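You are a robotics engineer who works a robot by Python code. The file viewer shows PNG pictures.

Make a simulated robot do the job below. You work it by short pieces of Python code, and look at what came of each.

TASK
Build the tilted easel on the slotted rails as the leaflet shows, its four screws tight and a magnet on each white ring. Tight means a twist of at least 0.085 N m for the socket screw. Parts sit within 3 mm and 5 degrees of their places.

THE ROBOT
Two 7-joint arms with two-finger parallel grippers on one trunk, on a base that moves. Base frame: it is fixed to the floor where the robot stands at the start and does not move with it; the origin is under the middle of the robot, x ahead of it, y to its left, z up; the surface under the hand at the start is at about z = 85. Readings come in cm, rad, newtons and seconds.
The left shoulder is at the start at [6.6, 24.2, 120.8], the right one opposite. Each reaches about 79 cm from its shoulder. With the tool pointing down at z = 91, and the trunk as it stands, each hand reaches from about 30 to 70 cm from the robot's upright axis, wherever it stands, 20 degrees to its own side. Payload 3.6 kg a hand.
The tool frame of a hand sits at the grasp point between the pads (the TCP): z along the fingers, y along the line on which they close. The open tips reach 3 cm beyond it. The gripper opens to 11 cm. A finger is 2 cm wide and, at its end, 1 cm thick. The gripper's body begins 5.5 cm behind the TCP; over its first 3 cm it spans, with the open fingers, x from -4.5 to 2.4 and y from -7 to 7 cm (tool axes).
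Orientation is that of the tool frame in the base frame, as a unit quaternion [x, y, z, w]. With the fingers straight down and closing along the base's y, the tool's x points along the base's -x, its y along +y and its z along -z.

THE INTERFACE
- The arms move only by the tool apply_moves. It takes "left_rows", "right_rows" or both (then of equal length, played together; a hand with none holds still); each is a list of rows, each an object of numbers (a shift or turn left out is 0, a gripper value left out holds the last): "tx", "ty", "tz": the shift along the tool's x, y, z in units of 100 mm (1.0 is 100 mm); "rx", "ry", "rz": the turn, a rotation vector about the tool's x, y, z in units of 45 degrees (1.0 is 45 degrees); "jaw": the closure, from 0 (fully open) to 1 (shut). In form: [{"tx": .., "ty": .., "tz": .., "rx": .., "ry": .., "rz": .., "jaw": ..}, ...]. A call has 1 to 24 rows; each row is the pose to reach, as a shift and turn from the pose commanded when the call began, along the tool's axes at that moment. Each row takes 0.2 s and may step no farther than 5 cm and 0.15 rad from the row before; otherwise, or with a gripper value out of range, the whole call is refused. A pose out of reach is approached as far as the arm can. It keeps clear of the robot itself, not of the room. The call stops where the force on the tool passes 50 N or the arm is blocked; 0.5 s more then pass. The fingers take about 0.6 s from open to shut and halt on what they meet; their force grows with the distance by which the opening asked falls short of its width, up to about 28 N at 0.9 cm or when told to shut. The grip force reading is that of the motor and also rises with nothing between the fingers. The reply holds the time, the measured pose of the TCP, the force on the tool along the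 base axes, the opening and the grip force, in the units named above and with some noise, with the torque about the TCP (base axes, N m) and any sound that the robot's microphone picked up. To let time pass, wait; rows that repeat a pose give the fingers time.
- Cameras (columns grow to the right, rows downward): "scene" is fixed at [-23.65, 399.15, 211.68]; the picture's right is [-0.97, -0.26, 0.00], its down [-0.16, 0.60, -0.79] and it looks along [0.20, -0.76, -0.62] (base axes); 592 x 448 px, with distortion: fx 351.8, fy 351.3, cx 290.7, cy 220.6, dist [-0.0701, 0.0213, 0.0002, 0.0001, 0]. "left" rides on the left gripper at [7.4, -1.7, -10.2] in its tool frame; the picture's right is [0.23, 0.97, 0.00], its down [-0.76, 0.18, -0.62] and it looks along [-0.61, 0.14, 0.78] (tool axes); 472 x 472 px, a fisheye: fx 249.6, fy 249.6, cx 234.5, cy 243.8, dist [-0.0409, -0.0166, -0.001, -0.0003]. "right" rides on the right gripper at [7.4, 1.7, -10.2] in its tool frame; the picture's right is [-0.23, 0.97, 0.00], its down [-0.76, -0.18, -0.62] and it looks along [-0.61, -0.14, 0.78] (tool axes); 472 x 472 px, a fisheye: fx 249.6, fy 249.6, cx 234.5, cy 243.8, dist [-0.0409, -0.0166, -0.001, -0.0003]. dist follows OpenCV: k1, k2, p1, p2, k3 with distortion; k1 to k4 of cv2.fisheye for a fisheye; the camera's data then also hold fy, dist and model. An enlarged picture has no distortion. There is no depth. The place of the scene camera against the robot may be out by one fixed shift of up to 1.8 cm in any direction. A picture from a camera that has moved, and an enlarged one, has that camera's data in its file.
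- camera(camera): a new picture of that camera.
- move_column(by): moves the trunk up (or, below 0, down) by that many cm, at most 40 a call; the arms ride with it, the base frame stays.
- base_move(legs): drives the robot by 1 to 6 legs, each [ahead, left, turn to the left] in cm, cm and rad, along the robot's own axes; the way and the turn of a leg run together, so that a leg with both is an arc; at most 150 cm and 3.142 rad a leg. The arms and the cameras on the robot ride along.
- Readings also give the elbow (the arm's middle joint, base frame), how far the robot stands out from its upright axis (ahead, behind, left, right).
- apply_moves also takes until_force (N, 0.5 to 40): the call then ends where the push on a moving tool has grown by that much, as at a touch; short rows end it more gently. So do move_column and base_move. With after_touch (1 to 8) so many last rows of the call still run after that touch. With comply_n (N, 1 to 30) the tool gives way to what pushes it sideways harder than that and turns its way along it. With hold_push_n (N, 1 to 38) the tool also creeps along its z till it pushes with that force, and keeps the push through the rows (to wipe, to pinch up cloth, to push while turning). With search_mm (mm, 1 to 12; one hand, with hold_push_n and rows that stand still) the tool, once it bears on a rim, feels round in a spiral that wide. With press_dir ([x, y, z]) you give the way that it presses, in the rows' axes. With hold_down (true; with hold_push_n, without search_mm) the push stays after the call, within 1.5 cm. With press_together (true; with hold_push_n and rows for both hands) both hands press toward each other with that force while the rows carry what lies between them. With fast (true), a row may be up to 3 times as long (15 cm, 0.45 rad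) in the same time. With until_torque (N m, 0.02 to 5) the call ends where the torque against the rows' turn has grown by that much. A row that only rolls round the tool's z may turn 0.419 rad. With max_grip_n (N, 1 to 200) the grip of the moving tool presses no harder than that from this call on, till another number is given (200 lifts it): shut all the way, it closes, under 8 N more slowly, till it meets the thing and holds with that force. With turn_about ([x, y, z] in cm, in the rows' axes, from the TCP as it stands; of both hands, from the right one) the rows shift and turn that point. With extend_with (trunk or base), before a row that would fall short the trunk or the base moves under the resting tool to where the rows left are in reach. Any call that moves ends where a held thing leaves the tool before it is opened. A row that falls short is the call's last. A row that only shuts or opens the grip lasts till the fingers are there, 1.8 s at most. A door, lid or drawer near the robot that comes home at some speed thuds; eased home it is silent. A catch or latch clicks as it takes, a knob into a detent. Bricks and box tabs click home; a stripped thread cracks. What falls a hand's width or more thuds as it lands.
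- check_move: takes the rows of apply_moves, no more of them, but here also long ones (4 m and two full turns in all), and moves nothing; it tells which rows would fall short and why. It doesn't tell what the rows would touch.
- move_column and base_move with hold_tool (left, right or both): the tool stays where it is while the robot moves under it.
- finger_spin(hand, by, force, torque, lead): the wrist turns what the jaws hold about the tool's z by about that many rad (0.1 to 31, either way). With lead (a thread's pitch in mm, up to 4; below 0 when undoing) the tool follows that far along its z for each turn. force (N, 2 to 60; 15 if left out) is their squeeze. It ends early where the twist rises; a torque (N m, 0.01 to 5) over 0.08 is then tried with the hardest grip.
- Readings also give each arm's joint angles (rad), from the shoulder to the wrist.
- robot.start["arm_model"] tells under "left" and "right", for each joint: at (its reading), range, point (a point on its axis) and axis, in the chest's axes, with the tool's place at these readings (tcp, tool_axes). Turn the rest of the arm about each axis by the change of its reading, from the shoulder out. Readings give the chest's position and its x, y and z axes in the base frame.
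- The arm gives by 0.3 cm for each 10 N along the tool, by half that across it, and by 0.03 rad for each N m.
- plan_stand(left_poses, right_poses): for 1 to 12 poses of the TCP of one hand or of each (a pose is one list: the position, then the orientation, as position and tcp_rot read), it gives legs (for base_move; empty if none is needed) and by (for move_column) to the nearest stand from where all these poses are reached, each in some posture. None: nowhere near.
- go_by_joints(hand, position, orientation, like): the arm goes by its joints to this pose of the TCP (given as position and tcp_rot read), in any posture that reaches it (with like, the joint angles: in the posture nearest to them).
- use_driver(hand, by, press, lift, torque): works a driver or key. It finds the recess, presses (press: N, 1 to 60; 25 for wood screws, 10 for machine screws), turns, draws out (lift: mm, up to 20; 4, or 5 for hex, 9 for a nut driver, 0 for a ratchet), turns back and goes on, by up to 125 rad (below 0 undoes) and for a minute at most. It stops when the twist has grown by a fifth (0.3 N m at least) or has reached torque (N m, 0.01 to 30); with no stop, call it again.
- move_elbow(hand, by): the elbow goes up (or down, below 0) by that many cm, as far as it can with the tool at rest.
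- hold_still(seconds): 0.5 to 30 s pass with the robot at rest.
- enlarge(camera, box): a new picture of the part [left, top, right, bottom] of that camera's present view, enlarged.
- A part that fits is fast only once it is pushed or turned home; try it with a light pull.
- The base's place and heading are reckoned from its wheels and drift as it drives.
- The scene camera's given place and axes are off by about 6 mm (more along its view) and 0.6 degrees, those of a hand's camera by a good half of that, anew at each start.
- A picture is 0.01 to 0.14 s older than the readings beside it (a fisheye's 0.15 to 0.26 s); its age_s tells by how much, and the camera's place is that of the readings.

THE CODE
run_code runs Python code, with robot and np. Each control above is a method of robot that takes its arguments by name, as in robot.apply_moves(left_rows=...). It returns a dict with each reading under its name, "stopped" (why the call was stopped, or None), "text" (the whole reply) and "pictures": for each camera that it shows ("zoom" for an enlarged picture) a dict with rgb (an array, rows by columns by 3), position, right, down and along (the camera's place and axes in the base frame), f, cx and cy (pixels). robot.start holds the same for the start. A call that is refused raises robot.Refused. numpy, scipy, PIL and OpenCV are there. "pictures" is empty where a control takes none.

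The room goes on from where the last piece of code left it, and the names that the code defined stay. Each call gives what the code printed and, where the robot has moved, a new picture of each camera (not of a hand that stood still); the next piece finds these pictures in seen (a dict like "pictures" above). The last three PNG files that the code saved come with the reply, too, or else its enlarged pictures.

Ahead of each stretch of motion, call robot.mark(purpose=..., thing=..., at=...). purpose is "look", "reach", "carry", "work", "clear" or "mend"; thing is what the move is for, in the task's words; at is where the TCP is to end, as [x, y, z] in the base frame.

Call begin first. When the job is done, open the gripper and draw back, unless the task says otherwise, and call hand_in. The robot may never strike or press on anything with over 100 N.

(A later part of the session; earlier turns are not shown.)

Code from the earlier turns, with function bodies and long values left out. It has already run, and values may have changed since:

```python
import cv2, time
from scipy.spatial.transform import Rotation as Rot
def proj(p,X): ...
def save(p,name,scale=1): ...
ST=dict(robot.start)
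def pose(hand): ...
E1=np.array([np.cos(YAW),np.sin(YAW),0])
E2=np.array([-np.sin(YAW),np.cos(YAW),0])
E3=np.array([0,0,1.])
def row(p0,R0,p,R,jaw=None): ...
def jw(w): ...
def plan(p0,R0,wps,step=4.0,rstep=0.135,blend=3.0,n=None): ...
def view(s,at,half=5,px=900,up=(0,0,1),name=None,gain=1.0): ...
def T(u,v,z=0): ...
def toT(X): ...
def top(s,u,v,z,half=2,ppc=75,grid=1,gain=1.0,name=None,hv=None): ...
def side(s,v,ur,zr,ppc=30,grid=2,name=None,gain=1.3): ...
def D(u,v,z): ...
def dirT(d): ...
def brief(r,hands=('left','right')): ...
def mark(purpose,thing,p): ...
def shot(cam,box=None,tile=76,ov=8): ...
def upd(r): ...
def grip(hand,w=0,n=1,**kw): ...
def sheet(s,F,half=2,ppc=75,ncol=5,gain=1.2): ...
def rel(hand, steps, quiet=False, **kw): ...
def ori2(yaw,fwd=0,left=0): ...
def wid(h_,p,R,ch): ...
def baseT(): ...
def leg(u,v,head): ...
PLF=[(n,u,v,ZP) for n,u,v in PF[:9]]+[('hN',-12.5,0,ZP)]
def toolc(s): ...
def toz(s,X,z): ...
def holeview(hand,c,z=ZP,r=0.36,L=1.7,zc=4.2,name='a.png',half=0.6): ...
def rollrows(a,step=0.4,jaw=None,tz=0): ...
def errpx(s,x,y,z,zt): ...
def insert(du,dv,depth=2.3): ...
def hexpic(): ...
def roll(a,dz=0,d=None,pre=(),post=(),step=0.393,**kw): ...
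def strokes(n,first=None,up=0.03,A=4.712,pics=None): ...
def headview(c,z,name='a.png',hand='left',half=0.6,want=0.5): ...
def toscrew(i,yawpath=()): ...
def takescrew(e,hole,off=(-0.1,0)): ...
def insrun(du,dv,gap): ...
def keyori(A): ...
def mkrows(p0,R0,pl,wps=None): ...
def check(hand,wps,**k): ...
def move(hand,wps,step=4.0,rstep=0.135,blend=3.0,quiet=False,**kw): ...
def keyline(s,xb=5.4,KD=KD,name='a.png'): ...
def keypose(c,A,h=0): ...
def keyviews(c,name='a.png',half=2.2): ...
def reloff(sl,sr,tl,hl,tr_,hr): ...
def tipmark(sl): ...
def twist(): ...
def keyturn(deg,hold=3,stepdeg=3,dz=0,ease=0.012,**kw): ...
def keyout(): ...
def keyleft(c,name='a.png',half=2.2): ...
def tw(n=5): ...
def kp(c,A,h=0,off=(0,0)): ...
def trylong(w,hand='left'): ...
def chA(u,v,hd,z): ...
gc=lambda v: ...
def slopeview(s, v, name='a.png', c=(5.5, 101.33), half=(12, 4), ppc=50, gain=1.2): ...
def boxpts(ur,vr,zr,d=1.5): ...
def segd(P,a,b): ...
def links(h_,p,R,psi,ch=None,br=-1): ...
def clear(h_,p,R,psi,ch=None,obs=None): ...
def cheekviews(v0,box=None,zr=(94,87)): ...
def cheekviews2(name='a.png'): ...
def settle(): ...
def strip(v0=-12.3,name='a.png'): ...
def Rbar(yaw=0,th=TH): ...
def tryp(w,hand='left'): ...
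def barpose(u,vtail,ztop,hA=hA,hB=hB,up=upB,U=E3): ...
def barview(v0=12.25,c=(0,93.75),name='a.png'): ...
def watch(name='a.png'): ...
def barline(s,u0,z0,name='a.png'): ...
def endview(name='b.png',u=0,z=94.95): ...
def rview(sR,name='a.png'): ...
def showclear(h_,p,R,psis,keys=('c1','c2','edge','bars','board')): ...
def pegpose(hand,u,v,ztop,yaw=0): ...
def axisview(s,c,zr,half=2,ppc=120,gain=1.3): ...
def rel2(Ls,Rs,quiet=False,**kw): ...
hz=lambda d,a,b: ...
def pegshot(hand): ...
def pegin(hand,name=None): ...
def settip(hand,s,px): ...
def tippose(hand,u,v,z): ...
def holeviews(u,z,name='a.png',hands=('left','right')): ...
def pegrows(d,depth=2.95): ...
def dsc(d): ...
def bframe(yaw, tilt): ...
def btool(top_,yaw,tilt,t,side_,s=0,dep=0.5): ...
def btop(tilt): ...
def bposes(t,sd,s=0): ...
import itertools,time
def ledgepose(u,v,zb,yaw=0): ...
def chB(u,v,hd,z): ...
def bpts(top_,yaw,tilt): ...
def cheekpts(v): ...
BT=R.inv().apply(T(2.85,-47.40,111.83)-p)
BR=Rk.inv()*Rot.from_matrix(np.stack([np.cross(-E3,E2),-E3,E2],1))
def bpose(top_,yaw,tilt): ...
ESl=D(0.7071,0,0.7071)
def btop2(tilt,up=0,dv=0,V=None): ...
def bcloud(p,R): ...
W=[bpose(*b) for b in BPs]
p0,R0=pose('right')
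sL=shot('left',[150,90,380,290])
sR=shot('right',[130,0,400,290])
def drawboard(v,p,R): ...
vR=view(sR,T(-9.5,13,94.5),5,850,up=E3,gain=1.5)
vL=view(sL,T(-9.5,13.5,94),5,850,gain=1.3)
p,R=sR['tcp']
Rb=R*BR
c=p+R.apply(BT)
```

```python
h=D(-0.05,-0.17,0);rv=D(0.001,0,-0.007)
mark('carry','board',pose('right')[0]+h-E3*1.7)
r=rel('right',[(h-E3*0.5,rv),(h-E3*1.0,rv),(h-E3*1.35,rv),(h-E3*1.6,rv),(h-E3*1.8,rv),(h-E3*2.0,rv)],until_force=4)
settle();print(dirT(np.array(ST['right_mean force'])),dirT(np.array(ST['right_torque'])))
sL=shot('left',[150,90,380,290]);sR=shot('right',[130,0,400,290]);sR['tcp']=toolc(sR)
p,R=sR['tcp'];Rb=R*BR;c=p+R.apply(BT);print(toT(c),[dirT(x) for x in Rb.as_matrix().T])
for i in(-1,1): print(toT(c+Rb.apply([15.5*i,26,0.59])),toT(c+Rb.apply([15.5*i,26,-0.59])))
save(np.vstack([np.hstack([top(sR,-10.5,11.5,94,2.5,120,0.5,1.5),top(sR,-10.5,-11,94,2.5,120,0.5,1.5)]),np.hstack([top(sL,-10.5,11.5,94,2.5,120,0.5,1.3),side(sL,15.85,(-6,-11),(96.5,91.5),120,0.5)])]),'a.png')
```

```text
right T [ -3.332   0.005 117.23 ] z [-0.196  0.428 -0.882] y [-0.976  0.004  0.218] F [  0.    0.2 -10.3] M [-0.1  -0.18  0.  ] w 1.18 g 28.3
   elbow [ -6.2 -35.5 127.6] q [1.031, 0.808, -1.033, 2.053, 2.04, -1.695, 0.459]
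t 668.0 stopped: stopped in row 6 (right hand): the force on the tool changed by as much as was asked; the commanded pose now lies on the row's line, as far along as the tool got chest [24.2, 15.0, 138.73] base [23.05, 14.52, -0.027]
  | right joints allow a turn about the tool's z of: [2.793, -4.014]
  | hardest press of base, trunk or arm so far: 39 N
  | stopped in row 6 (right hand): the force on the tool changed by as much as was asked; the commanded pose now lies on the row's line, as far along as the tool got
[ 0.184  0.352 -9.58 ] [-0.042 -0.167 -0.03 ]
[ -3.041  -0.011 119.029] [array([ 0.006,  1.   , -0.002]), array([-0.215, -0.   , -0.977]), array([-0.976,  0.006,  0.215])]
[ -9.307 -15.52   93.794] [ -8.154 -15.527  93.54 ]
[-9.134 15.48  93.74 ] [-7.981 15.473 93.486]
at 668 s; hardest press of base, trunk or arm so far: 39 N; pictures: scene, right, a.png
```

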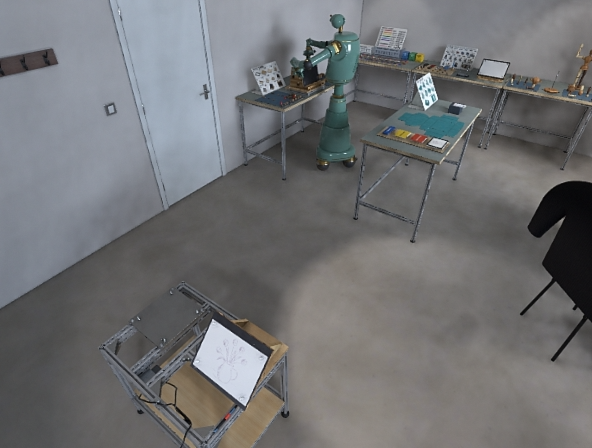

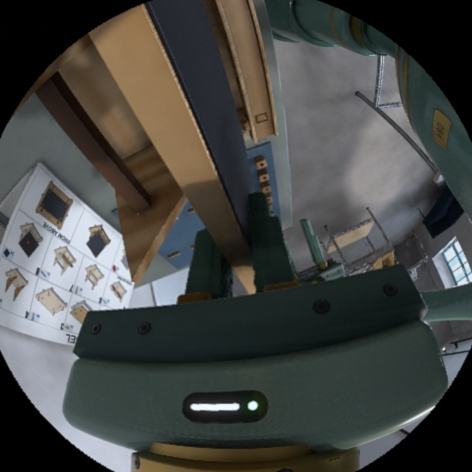

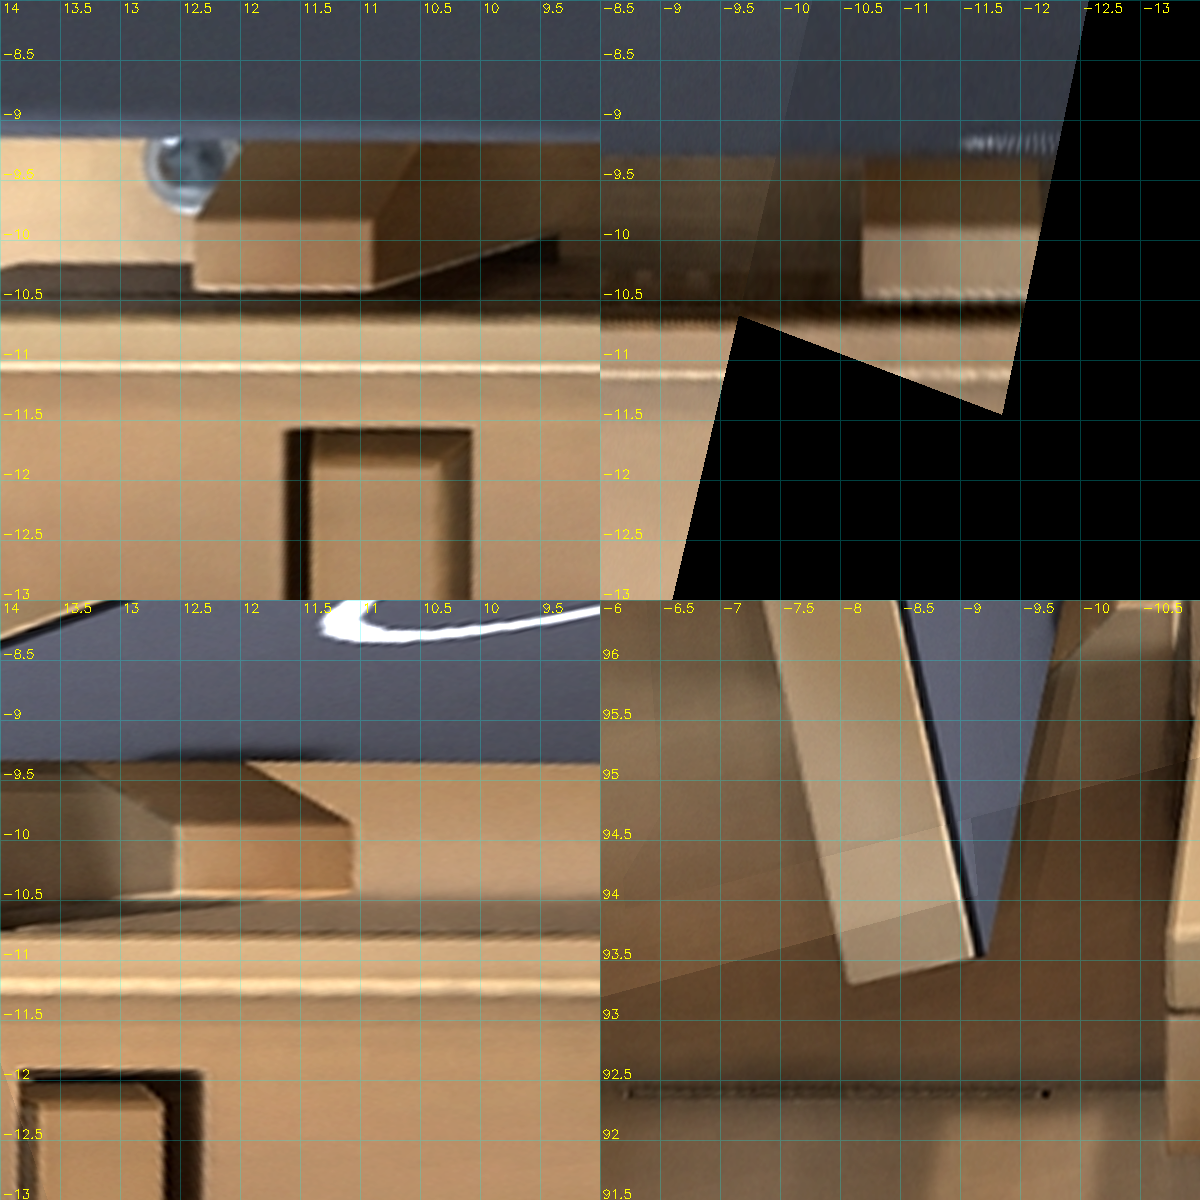

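```python
p0,R0=pose('right');Rb0=R0*BR;B0=p0+R0.apply(BT)+Rb0.apply([0,26,-0.59]);t0=np.degrees(np.arcsin(Rb0.apply([0,0,1])[2]));print(toT(B0),t0)
def piv(p0,R0,t0,t1,dz=0,dv=0):
    Rb=R0*BR;B=p0+R0.apply(BT)+Rb.apply([0,26,-0.59]);s=lambda t:1.17*np.sin(np.radians(max(0,45-t)))
    Rr=Rot.from_rotvec(E2*np.radians(t1-t0));return B+ESl*(s(t1)-s(t0))+E3*dz+E2*dv+Rr.apply(p0-B),Rr*R0
ts=[14,17,20.5,24,27.5,30.5,32.5,33.2]
W=[piv(p0,R0,t0,t,-0.1-0.15*(t-t0)/21,0.1*min(1,(t-t0)/6)) for t in ts];print(toT(W[-1][0]))
rows=[row(p0,R0,*w) for w in W];print(robot.check_move(right_rows=rows)['text'])
mark('carry','board',W[-1][0])
r=upd(robot.apply_moves(right_rows=rows,until_force=14));brief(r,('right',))
settle();print(dirT(np.array(ST['right_mean force'])),dirT(np.array(ST['right_torque'])))
sL=shot('left',[150,90,420,300]);sR=shot('right',[130,0,400,290]);sR['tcp']=toolc(sR)
p,R=sR['tcp'];Rb=R*BR;c=p+R.apply(BT);print(toT(c),[dirT(x) for x in Rb.as_matrix().T])
for i in(-1,1): print(toT(c+Rb.apply([15.5*i,26,0.59])),toT(c+Rb.apply([15.5*i,26,-0.59])))
save(np.vstack([np.hstack([top(sR,-10.5,11.5,94,2.5,100,0.5,1.5),top(sR,-10.5,-11,94,2.5,100,0.5,1.5)]),np.hstack([top(sL,-10.5,11.5,94,2.5,100,0.5,1.3),side(sL,15.85,(-6,-11),(96.5,91.5),100,0.5)])]),'a.png')
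save(view(sL,T(-2,12,101),11,1000,gain=1.4),'b.png')
```

```text
[-7.995 -0.037 93.456] 12.419702007188942
[  4.523   0.105 113.505]
every row is in reach
right T [  4.569   0.184 113.67 ] z [-0.498  0.425 -0.756] y [-0.836 -0.002  0.549] F [ 2.5  1.4 -0.6] M [-0.3   0.15  0.06] w 1.18 g 28.1
   elbow [ -4.4 -30.5 126.8] q [1.079, 0.637, -1.068, 1.396, 2.452, -1.897, 0.178]
t 672.5 stopped: None chest [24.22, 15.03, 138.73] base [23.05, 14.52, -0.027]
  | right joints allow a turn about the tool's z of: [3.316, -3.84]
  | hardest press of base, trunk or arm so far: 39 N
[ 2.889  1.316 -0.66 ] [-0.276  0.182 -0.01 ]
[  5.603   0.138 115.001] [array([-0.002,  1.   , -0.003]), array([-0.548, -0.004, -0.837]), array([-0.837, -0.   ,  0.548])]
[ -9.09  -15.469  93.619] [ -8.102 -15.468  92.973]
[-9.162 15.531 93.515] [-8.175 15.531 92.869]
at 673 s; hardest press of base, trunk or arm so far: 39 N; pictures: scene, right, a.png, b.png
```

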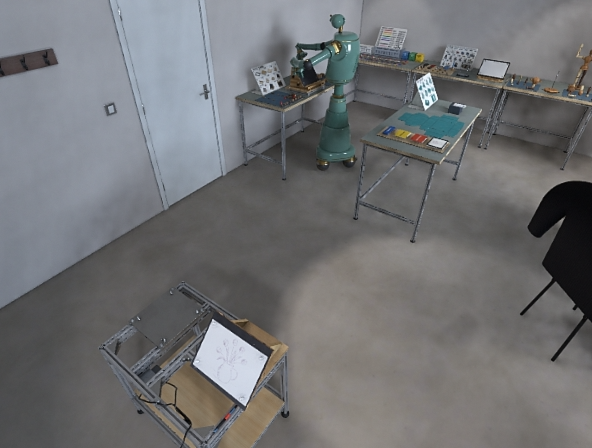

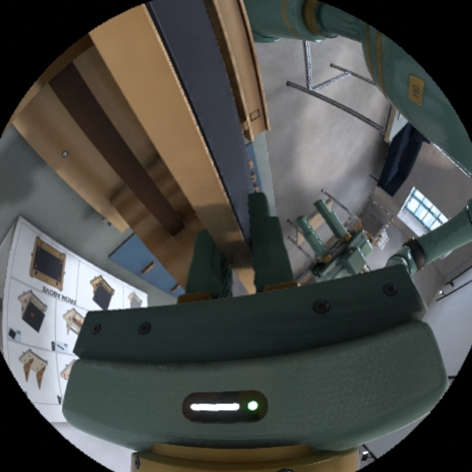

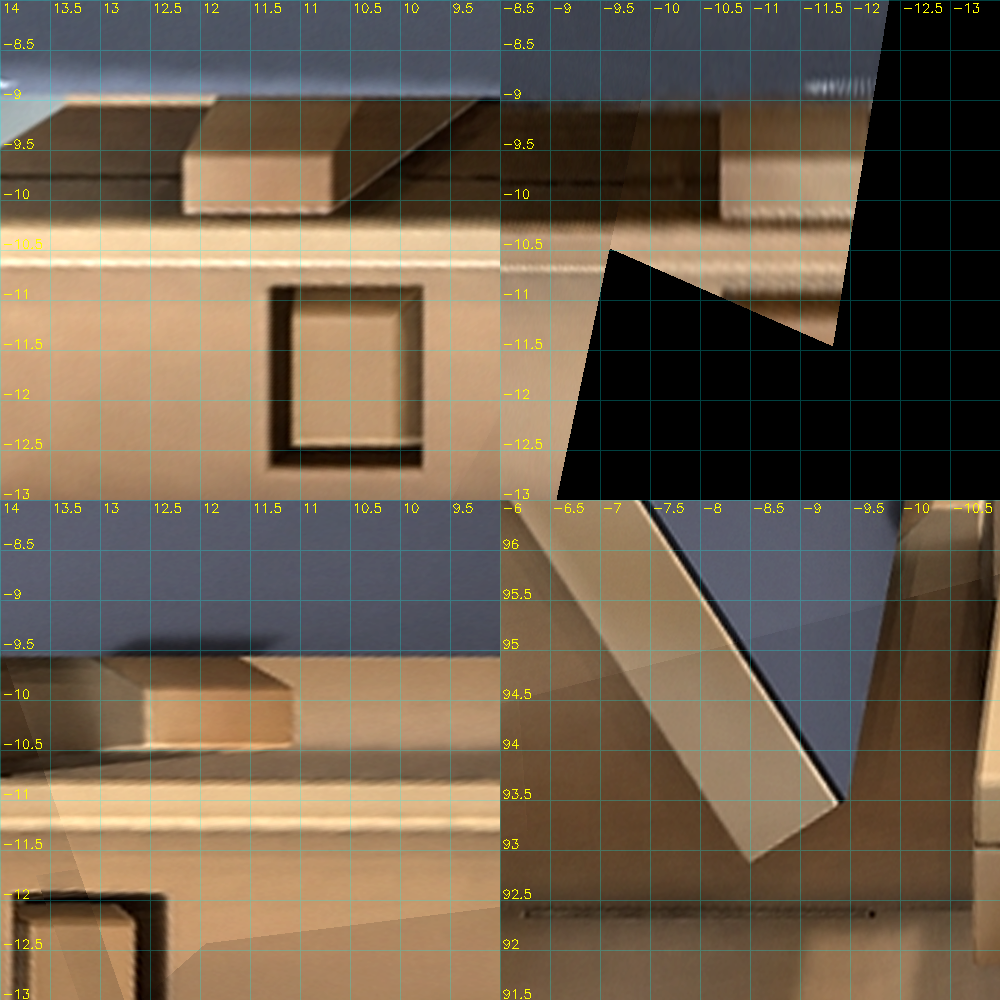

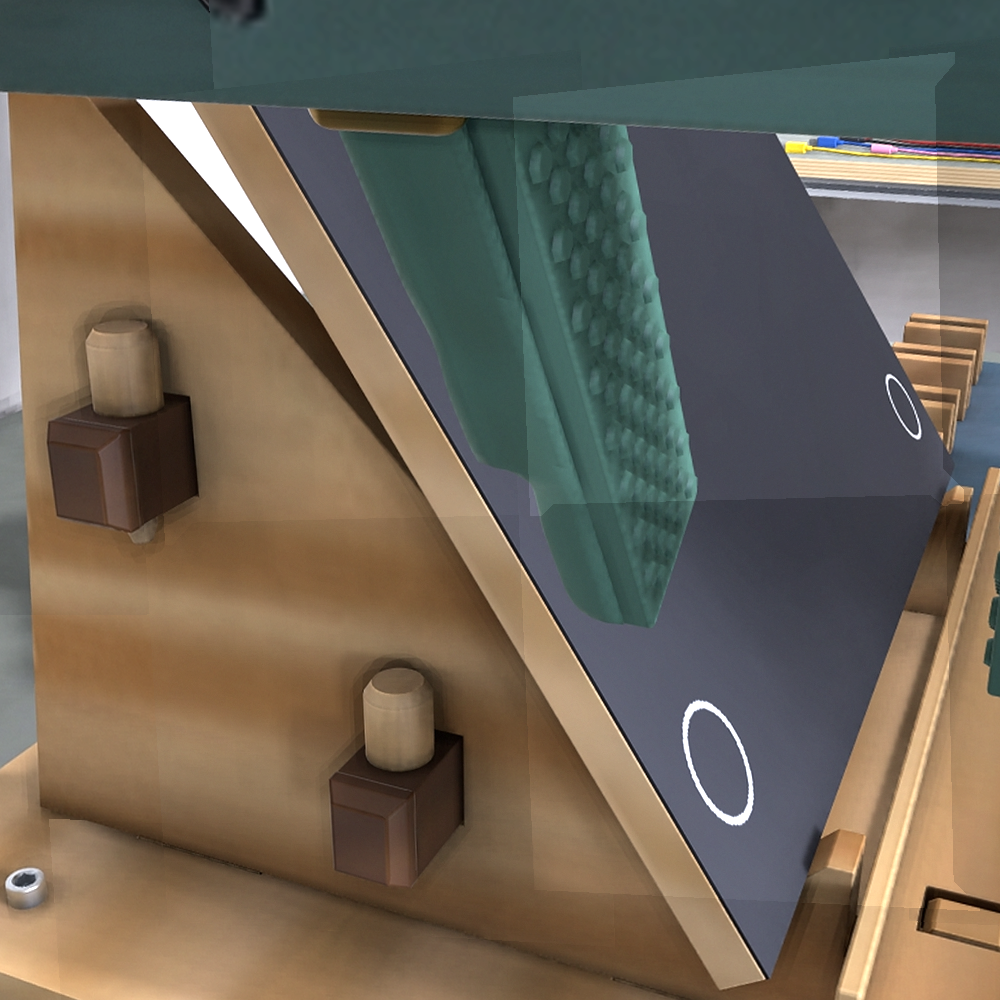

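```python
p0,R0=pose('right');Rb0=R0*BR;t0=np.degrees(np.arcsin(Rb0.apply([0,0,1])[2]));print(t0)
ts=[34.5,37,39.5,42,43.6,44.6,45.3,45.9]
W=[piv(p0,R0,t0,t,0,-0.05) for t in ts];print(toT(W[-1][0]))
rows=[row(p0,R0,*w) for w in W];t=robot.check_move(right_rows=rows)['text'];print(t)
if 'every row' in t:
    mark('carry','board',W[-2][0])
    r=upd(robot.apply_moves(right_rows=rows,until_force=6));brief(r,('right',))
    settle();print(dirT(np.array(ST['right_mean force'])),dirT(np.array(ST['right_torque'])))
    sL=shot('left',[150,90,420,300]);sR=shot('right',[130,0,400,290]);sR['tcp']=toolc(sR)
    p,R=sR['tcp'];Rb=R*BR;c=p+R.apply(BT);print(toT(c),[dirT(x) for x in Rb.as_matrix().T])
    save(np.hstack([view(sL,T(-2,12,101),11,850,gain=1.4)['rgb'],view(sR,T(-5,-5,97),12,850,up=E2,gain=1.4)['rgb']]),'b.png')
```

```text
33.08570641556236
[  8.64    0.13  110.158]
every row is in reach
right T [  8.323   0.035 110.42 ] z [-0.64   0.427 -0.638] y [-0.707 -0.004  0.707] F [-0.2  0.6 -4.8] M [-0.05 -0.17 -0.09] w 1.18 g 28.0
   elbow [ -3.3 -23.9 127. ] q [1.136, 0.438, -1.115, 0.852, 2.688, -2.152, 0.073]
t 675.9 stopped: stopped in row 8 (right hand): the force on the tool changed by as much as was asked; the commanded pose now lies on the row's line, as far along as the tool got chest [24.19, 15.03, 138.73] base [23.06, 14.52, -0.027]
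  | right joints allow a turn about the tool's z of: [2.967, -3.491]
  | hardest press of base, trunk or arm so far: 39 N
  | stopped in row 8 (right hand): the force on the tool changed by as much as was asked; the commanded pose now lies on the row's line, as far along as the tool got
[ 0.083  1.129 -4.6  ] [-0.224 -0.142 -0.04 ]
[  9.413   0.178 111.724] [array([-0.001,  1.   , -0.002]), array([-0.705, -0.002, -0.71 ]), array([-0.71 ,  0.   ,  0.705])]
at 676 s; hardest press of base, trunk or arm so far: 39 N; pictures: scene, right, b.png
```

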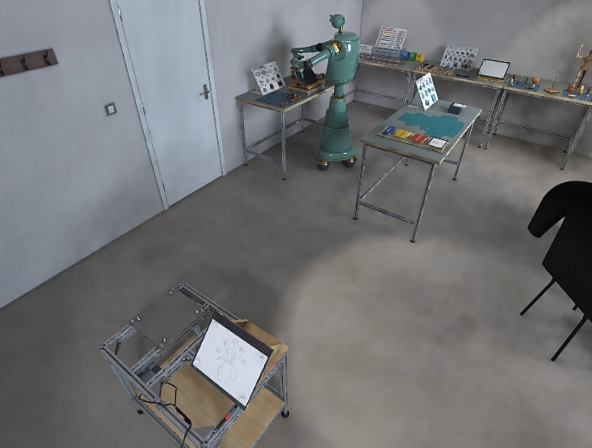

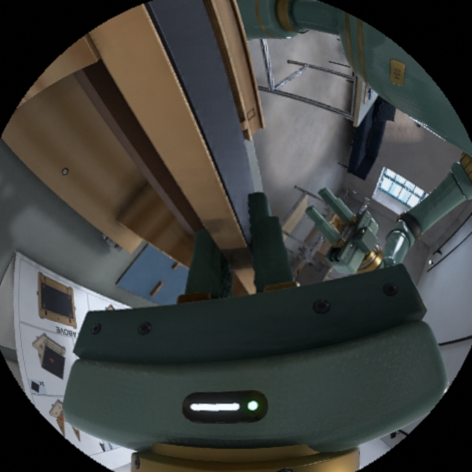

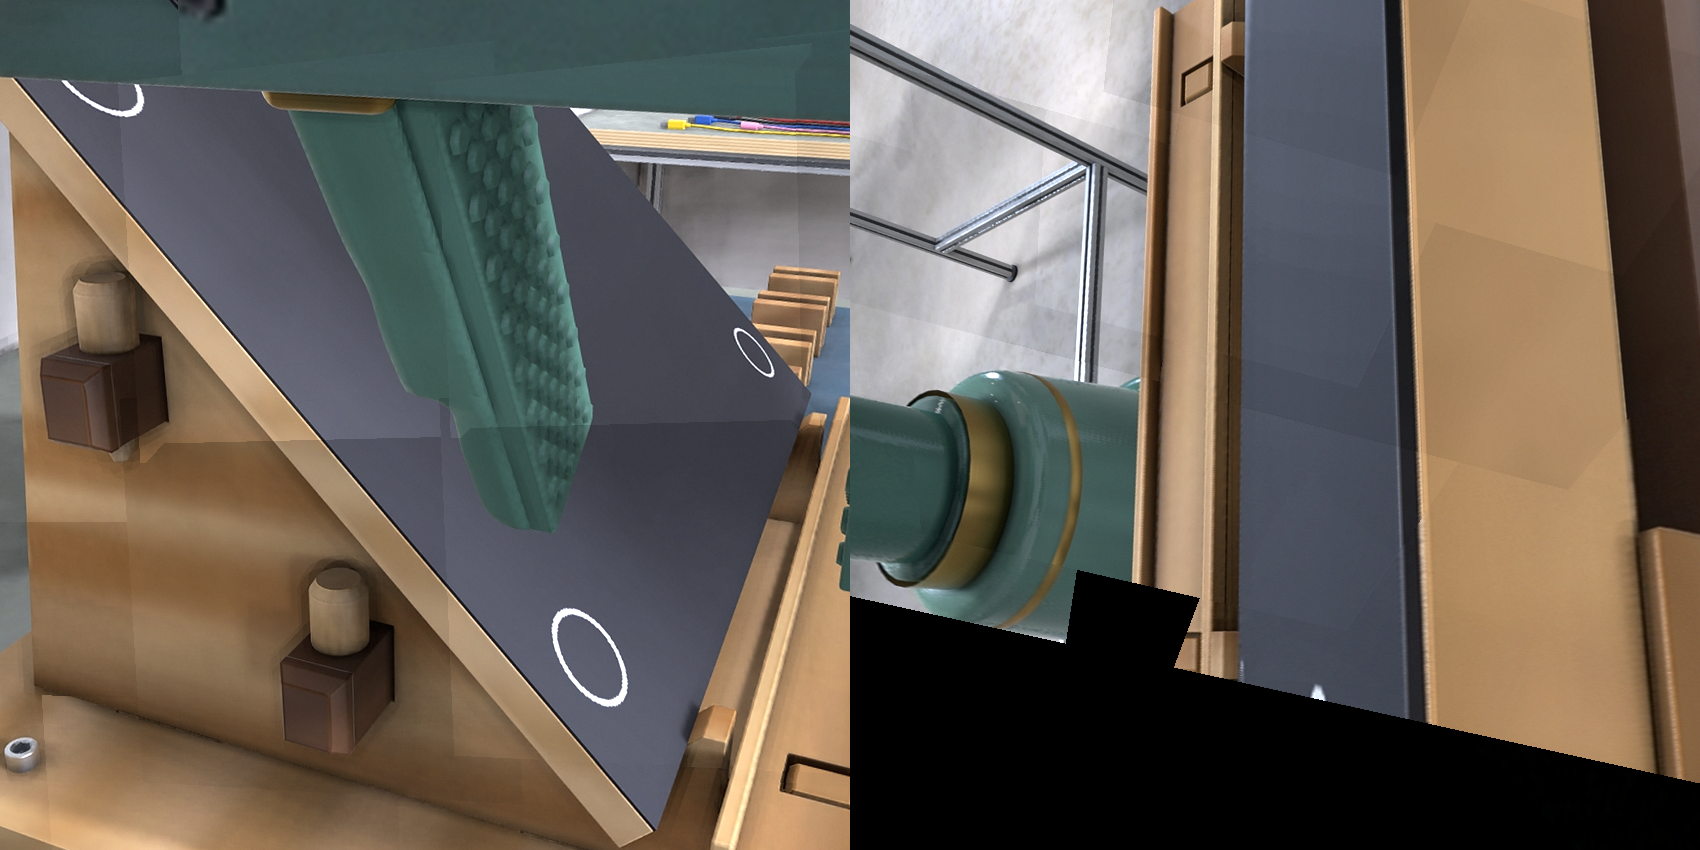

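```python
mark('clear','board',pose('right')[0])
grip('right',3.2)
settle()
sL=shot('left',[150,90,420,300]);sR=shot('right',[60,0,400,290]);sR['tcp']=toolc(sR)
BN=D(-0.7071,0,0.7071)
def ring(s,v): return T(-8.40,v,92.8)+ESl*s+BN*1.17
save(np.hstack([side(sL,15.85,(-5,-11),(97,91),120,0.5),view(sR,T(9,-8,110),4,720,up=E2,gain=1.3)['rgb']]),'a.png')
MG=[(-9,55.9),(-2.5,41.1),(-9.1,34.6),(-7.4,30.4)]
res=[]
for yaw in(0,-45,-90,180,135):
  P=[(T(*m,89.5),ori2(yaw)) for m in(MG[0],MG[1],MG[3])]+[(ring(s,v)+BN*3.9,ori2(yaw,45)) for s in(3.5,22.5) for v in(12.9,-12.9)]
  for u,v,hd,z in itertools.product((-48,-54),(0,8,16),(-25,-10,5),(128,138.7)):
    ch=chB(u,v,hd,z);w=[wid('left',p,R,ch) for p,R in P];res.append((min(x[0] for x in w),yaw,(u,v,hd,z),[(x[0],int(x[1])) for x in w]))
res.sort(key=lambda r:-r[0])
for r_ in res[:14]: print('  ',r_)
print();[print('  ',r_) for r_ in [x for x in res if x[2][3]>130][:8]];
```

```text
right T [  8.209   0.27  110.43 ] z [-0.646  0.423 -0.636] y [-0.701  0.003  0.713] F [0.7 0.2 0.1] M [-0.01 -0.01  0.  ] w 3.19 g 0.1
   elbow [ -3.4 -24.3 126.5] q [1.138, 0.433, -1.121, 0.841, 2.695, -2.159, 0.08]
t 677.2 stopped: None chest [24.33, 15.11, 138.76] base [23.05, 14.52, -0.027]
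  | right joints allow a turn about the tool's z of: [2.967, -3.491]
  | hardest press of base, trunk or arm so far: 39 N
   (120, 0, (-54, 0, -10, 128), [(125, 52), (125, 50), (120, 43), (125, 28), (130, 44), (130, 37), (135, 50)])
   (120, 0, (-54, 0, -10, 138.7), [(150, 58), (145, 56), (135, 50), (120, 37), (125, 50), (130, 41), (130, 53)])
   (120, -45, (-54, 0, -10, 128), [(125, 52), (125, 50), (120, 43), (125, 28), (130, 44), (130, 37), (135, 50)])
   (120, -45, (-54, 0, -10, 138.7), [(150, 58), (145, 56), (135, 50), (120, 37), (125, 50), (130, 41), (130, 53)])
   (120, -45, (-54, 8, -25, 138.7), [(150, 51), (140, 50), (135, 45), (120, 35), (130, 52), (125, 37), (140, 53)])
   (120, -90, (-54, 0, -10, 128), [(125, 52), (125, 50), (120, 43), (125, 28), (130, 44), (130, 37), (135, 50)])
   (120, -90, (-54, 0, -10, 138.7), [(150, 58), (145, 56), (135, 50), (120, 37), (125, 50), (130, 41), (130, 53)])
   (120, -90, (-54, 8, -25, 138.7), [(150, 51), (140, 50), (135, 45), (120, 35), (130, 52), (125, 37), (140, 53)])
   (115, -45, (-48, 0, -25, 138.7), [(160, 53), (145, 48), (135, 42), (115, 30), (125, 44), (115, 29), (140, 44)])
   (115, -45, (-48, 0, -10, 138.7), [(150, 54), (140, 52), (135, 45), (115, 33), (115, 48), (125, 35), (135, 49)])
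   (115, -45, (-48, 8, -25, 138.7), [(150, 48), (140, 46), (130, 41), (115, 33), (120, 50), (125, 32), (140, 50)])
   (115, -45, (-54, 0, -25, 138.7), [(155, 56), (145, 53), (135, 46), (120, 33), (130, 46), (115, 35), (140, 48)])
   (115, -90, (-48, 0, -25, 138.7), [(160, 53), (145, 48), (135, 42), (115, 30), (125, 44), (115, 29), (140, 44)])
   (115, -90, (-48, 0, -10, 138.7), [(150, 54), (140, 52), (135, 45), (115, 33), (115, 48), (125, 35), (135, 49)])

   (120, 0, (-54, 0, -10, 138.7), [(150, 58), (145, 56), (135, 50), (120, 37), (125, 50), (130, 41), (130, 53)])
   (120, -45, (-54, 0, -10, 138.7), [(150, 58), (145, 56), (135, 50), (120, 37), (125, 50), (130, 41), (130, 53)])
   (120, -45, (-54, 8, -25, 138.7), [(150, 51), (140, 50), (135, 45), (120, 35), (130, 52), (125, 37), (140, 53)])
   (120, -90, (-54, 0, -10, 138.7), [(150, 58), (145, 56), (135, 50), (120, 37), (125, 50), (130, 41), (130, 53)])
   (120, -90, (-54, 8, -25, 138.7), [(150, 51), (140, 50), (135, 45), (120, 35), (130, 52), (125, 37), (140, 53)])
   (115, -45, (-48, 0, -25, 138.7), [(160, 53), (145, 48), (135, 42), (115, 30), (125, 44), (115, 29), (140, 44)])
   (115, -45, (-48, 0, -10, 138.7), [(150, 54), (140, 52), (135, 45), (115, 33), (115, 48), (125, 35), (135, 49)])
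   (115, -45, (-48, 8, -25, 138.7), [(150, 48), (140, 46), (130, 41), (115, 33), (120, 50), (125, 32), (140, 50)])
at 678 s; hardest press of base, trunk or arm so far: 39 N; pictures: scene, right, a.png
```

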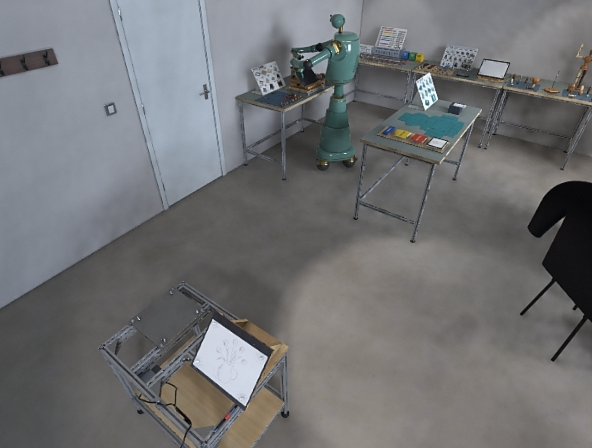

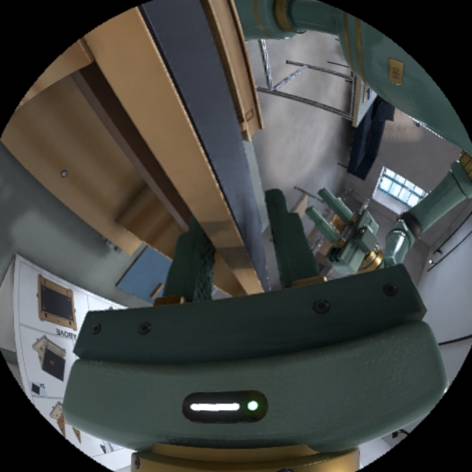

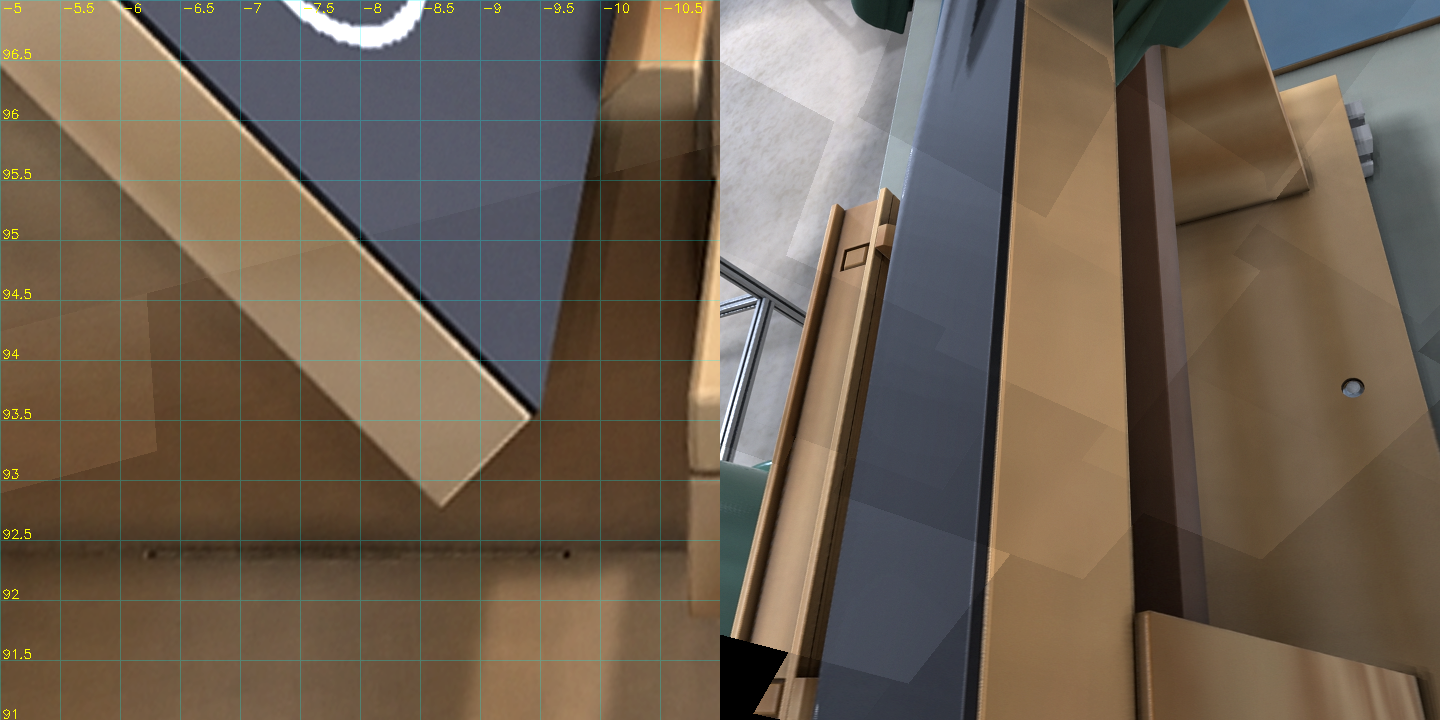

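```python
p0,R0=pose('right')
W=[(p0+ESl*5.6+E2*-5,R0,jw(3.4)),(p0+ESl*6+D(-1,-8,5.5),R0,jw(3.4))]
pl=plan(p0,R0,W,3,0.135,1.5);print([((p-p0)@ESl).round(1) for p,R,s in pl],[((p-p0)@BN).round(1) for p,R,s in pl])
t=robot.check_move(right_rows=mkrows(p0,R0,pl))['text'];print(t)
if 'every row' in t:
    mark('clear','board',W[-1][0])
    r=move('right',W,3,0.135,1.5)
print(leg(-52,5,-20))
```

```text
[np.float64(1.1), np.float64(3.2), np.float64(5.3), np.float64(7.0), np.float64(8.5), np.float64(9.2)] [np.float64(0.0), np.float64(0.0), np.float64(0.2), np.float64(1.8), np.float64(3.7), np.float64(4.6)]
right hand would fall short: row 4, 5, 6 (row 4: joint 5 at its end (1 is at the shoulder); short by 0.3 cm and 0.0 rad; another posture of the arm reaches the last pose; with extend_with the robot looks for a place from which the rows are in reach)
[-8.947620660550927, 6.85369494650819, -0.6960807363995191]
at 678 s; hardest press of base, trunk or arm so far: 39 N; pictures: scene
```

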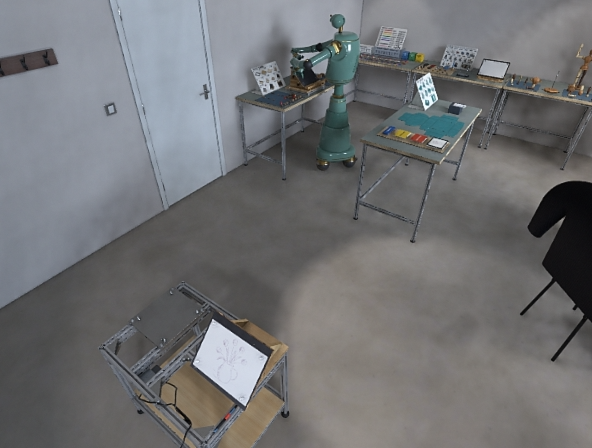

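```python
p0,R0=pose('right')
R1=Rot.from_rotvec(-E2*np.radians(22))*R0;print(dirT(R1.apply([0,0,1])))
W=[(p0+ESl*5.8+E2*-4.5,R0,jw(3.4)),(p0+ESl*6+D(-0.5,-7,5.0),R1,jw(3.4))]
pl=plan(p0,R0,W,3,0.135,1.2);print([((p-p0)@ESl).round(1) for p,R,s in pl],[((p-p0)@BN).round(1) for p,R,s in pl])
t=robot.check_move(right_rows=mkrows(p0,R0,pl))['text'];print(t)
if 'every row' in t:
    mark('clear','board',W[-1][0])
    r=move('right',W,3,0.135,1.2)
    sR=shot('right',[60,0,400,290]);save(view(sR,T(8,-6,108),12,1000,up=E2,gain=1.3),'a.png')
```

```text
[-0.36   0.423 -0.831]
[np.float64(1.1), np.float64(3.2), np.float64(5.2), np.float64(6.7), np.float64(7.7), np.float64(8.7), np.float64(9.2)] [np.float64(-0.0), np.float64(-0.0), np.float64(0.0), np.float64(1.0), np.float64(2.2), np.float64(3.4), np.float64(3.9)]
every row is in reach
right T [ 11.831  -6.989 119.69 ] z [-0.357  0.426 -0.831] y [-0.918  0.005  0.397] F [0.2 0.1 0.2] M [-0.03  0.01 -0.01] w 3.44 g 0.1
   elbow [ -3.9 -33.2 131. ] q [1.22, 0.74, -1.014, 1.279, 2.513, -2.082, 0.101]
t 680.0 stopped: None chest [24.33, 15.12, 138.76] base [23.05, 14.52, -0.027]
  | right joints allow a turn about the tool's z of: [3.316, -3.665]
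  | hardest press of base, trunk or arm so far: 39 N
at 680 s; hardest press of base, trunk or arm so far: 39 N; pictures: scene, right, a.png
```

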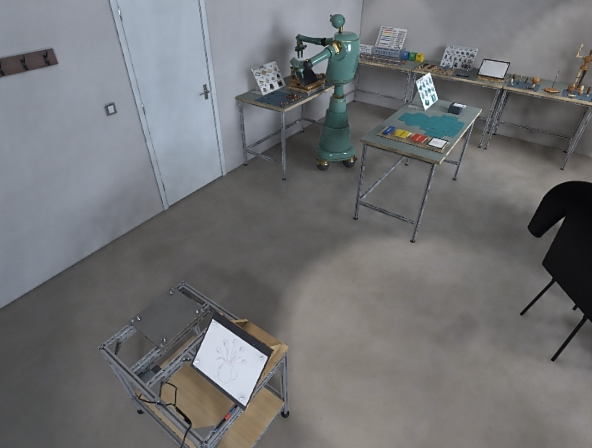

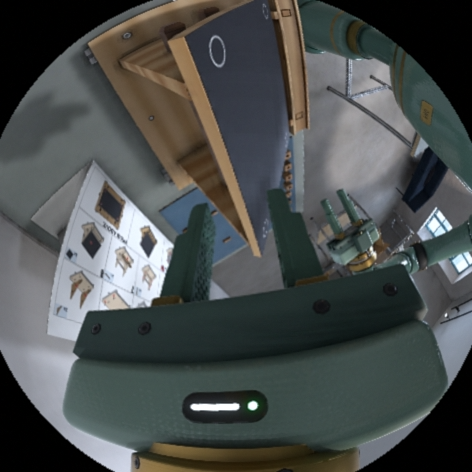

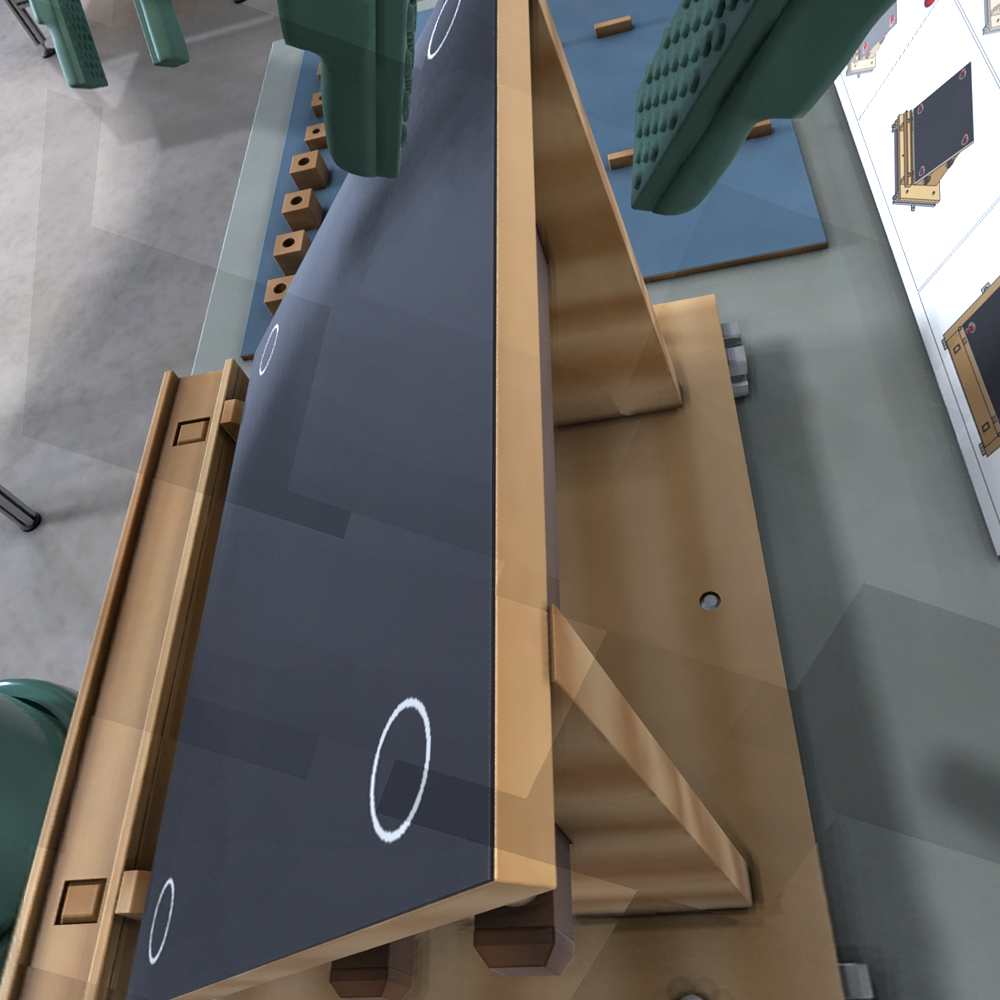

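```python
mark('reach','magnet',pose('left')[0])
r=upd(robot.base_move(legs=[leg(-52,5,-20)],hold_tool='left'));brief(r);print(baseT())
settle()
sL=shot('left');sR=shot('right')
print(toT(sL['position']),toT(sR['position']))
save(sheet(sL,PLF),'a.png');save(sheet(sR,PLF),'b.png')
save(top(sL,-7,32,88,6,70,1,1.3,hv=7),'c.png')
```

```text
left T [-11.783  26.026 108.05 ] z [ 0.02  -0.57  -0.821] y [1.    0.026 0.006] F [ 0.3 -0.4 -0.6] M [ 0.   -0.01  0.04] w 3.44 g 0.0
   elbow [-29.5  56.5 136.9] q [0.764, 1.557, -1.272, 2.119, 1.998, -0.778, -0.74]
right T [-12.587 -33.127 119.7  ] z [-0.017  0.555 -0.832] y [-0.718  0.572  0.397] F [ 0.9 -0.7 -0.2] M [-0.02 -0.01  0.01] w 3.44 g 0.1
   elbow [-40.8 -44.1 130.9] q [1.22, 0.74, -1.014, 1.279, 2.513, -2.082, 0.101]
t 686.0 stopped: None chest [18.0, 23.88, 138.81] base [17.25, 24.57, -0.699]
  | hardest press of base, trunk or arm so far: 39 N
(np.float64(-52.30968009669938), np.float64(5.511008810096323), np.float64(-18.6202754367405))
[-14.246  38.372 112.206] [-18.801 -42.7   125.829]
at 687 s; hardest press of base, trunk or arm so far: 39 N; pictures: scene, right, left, a.png, b.png, c.png
```

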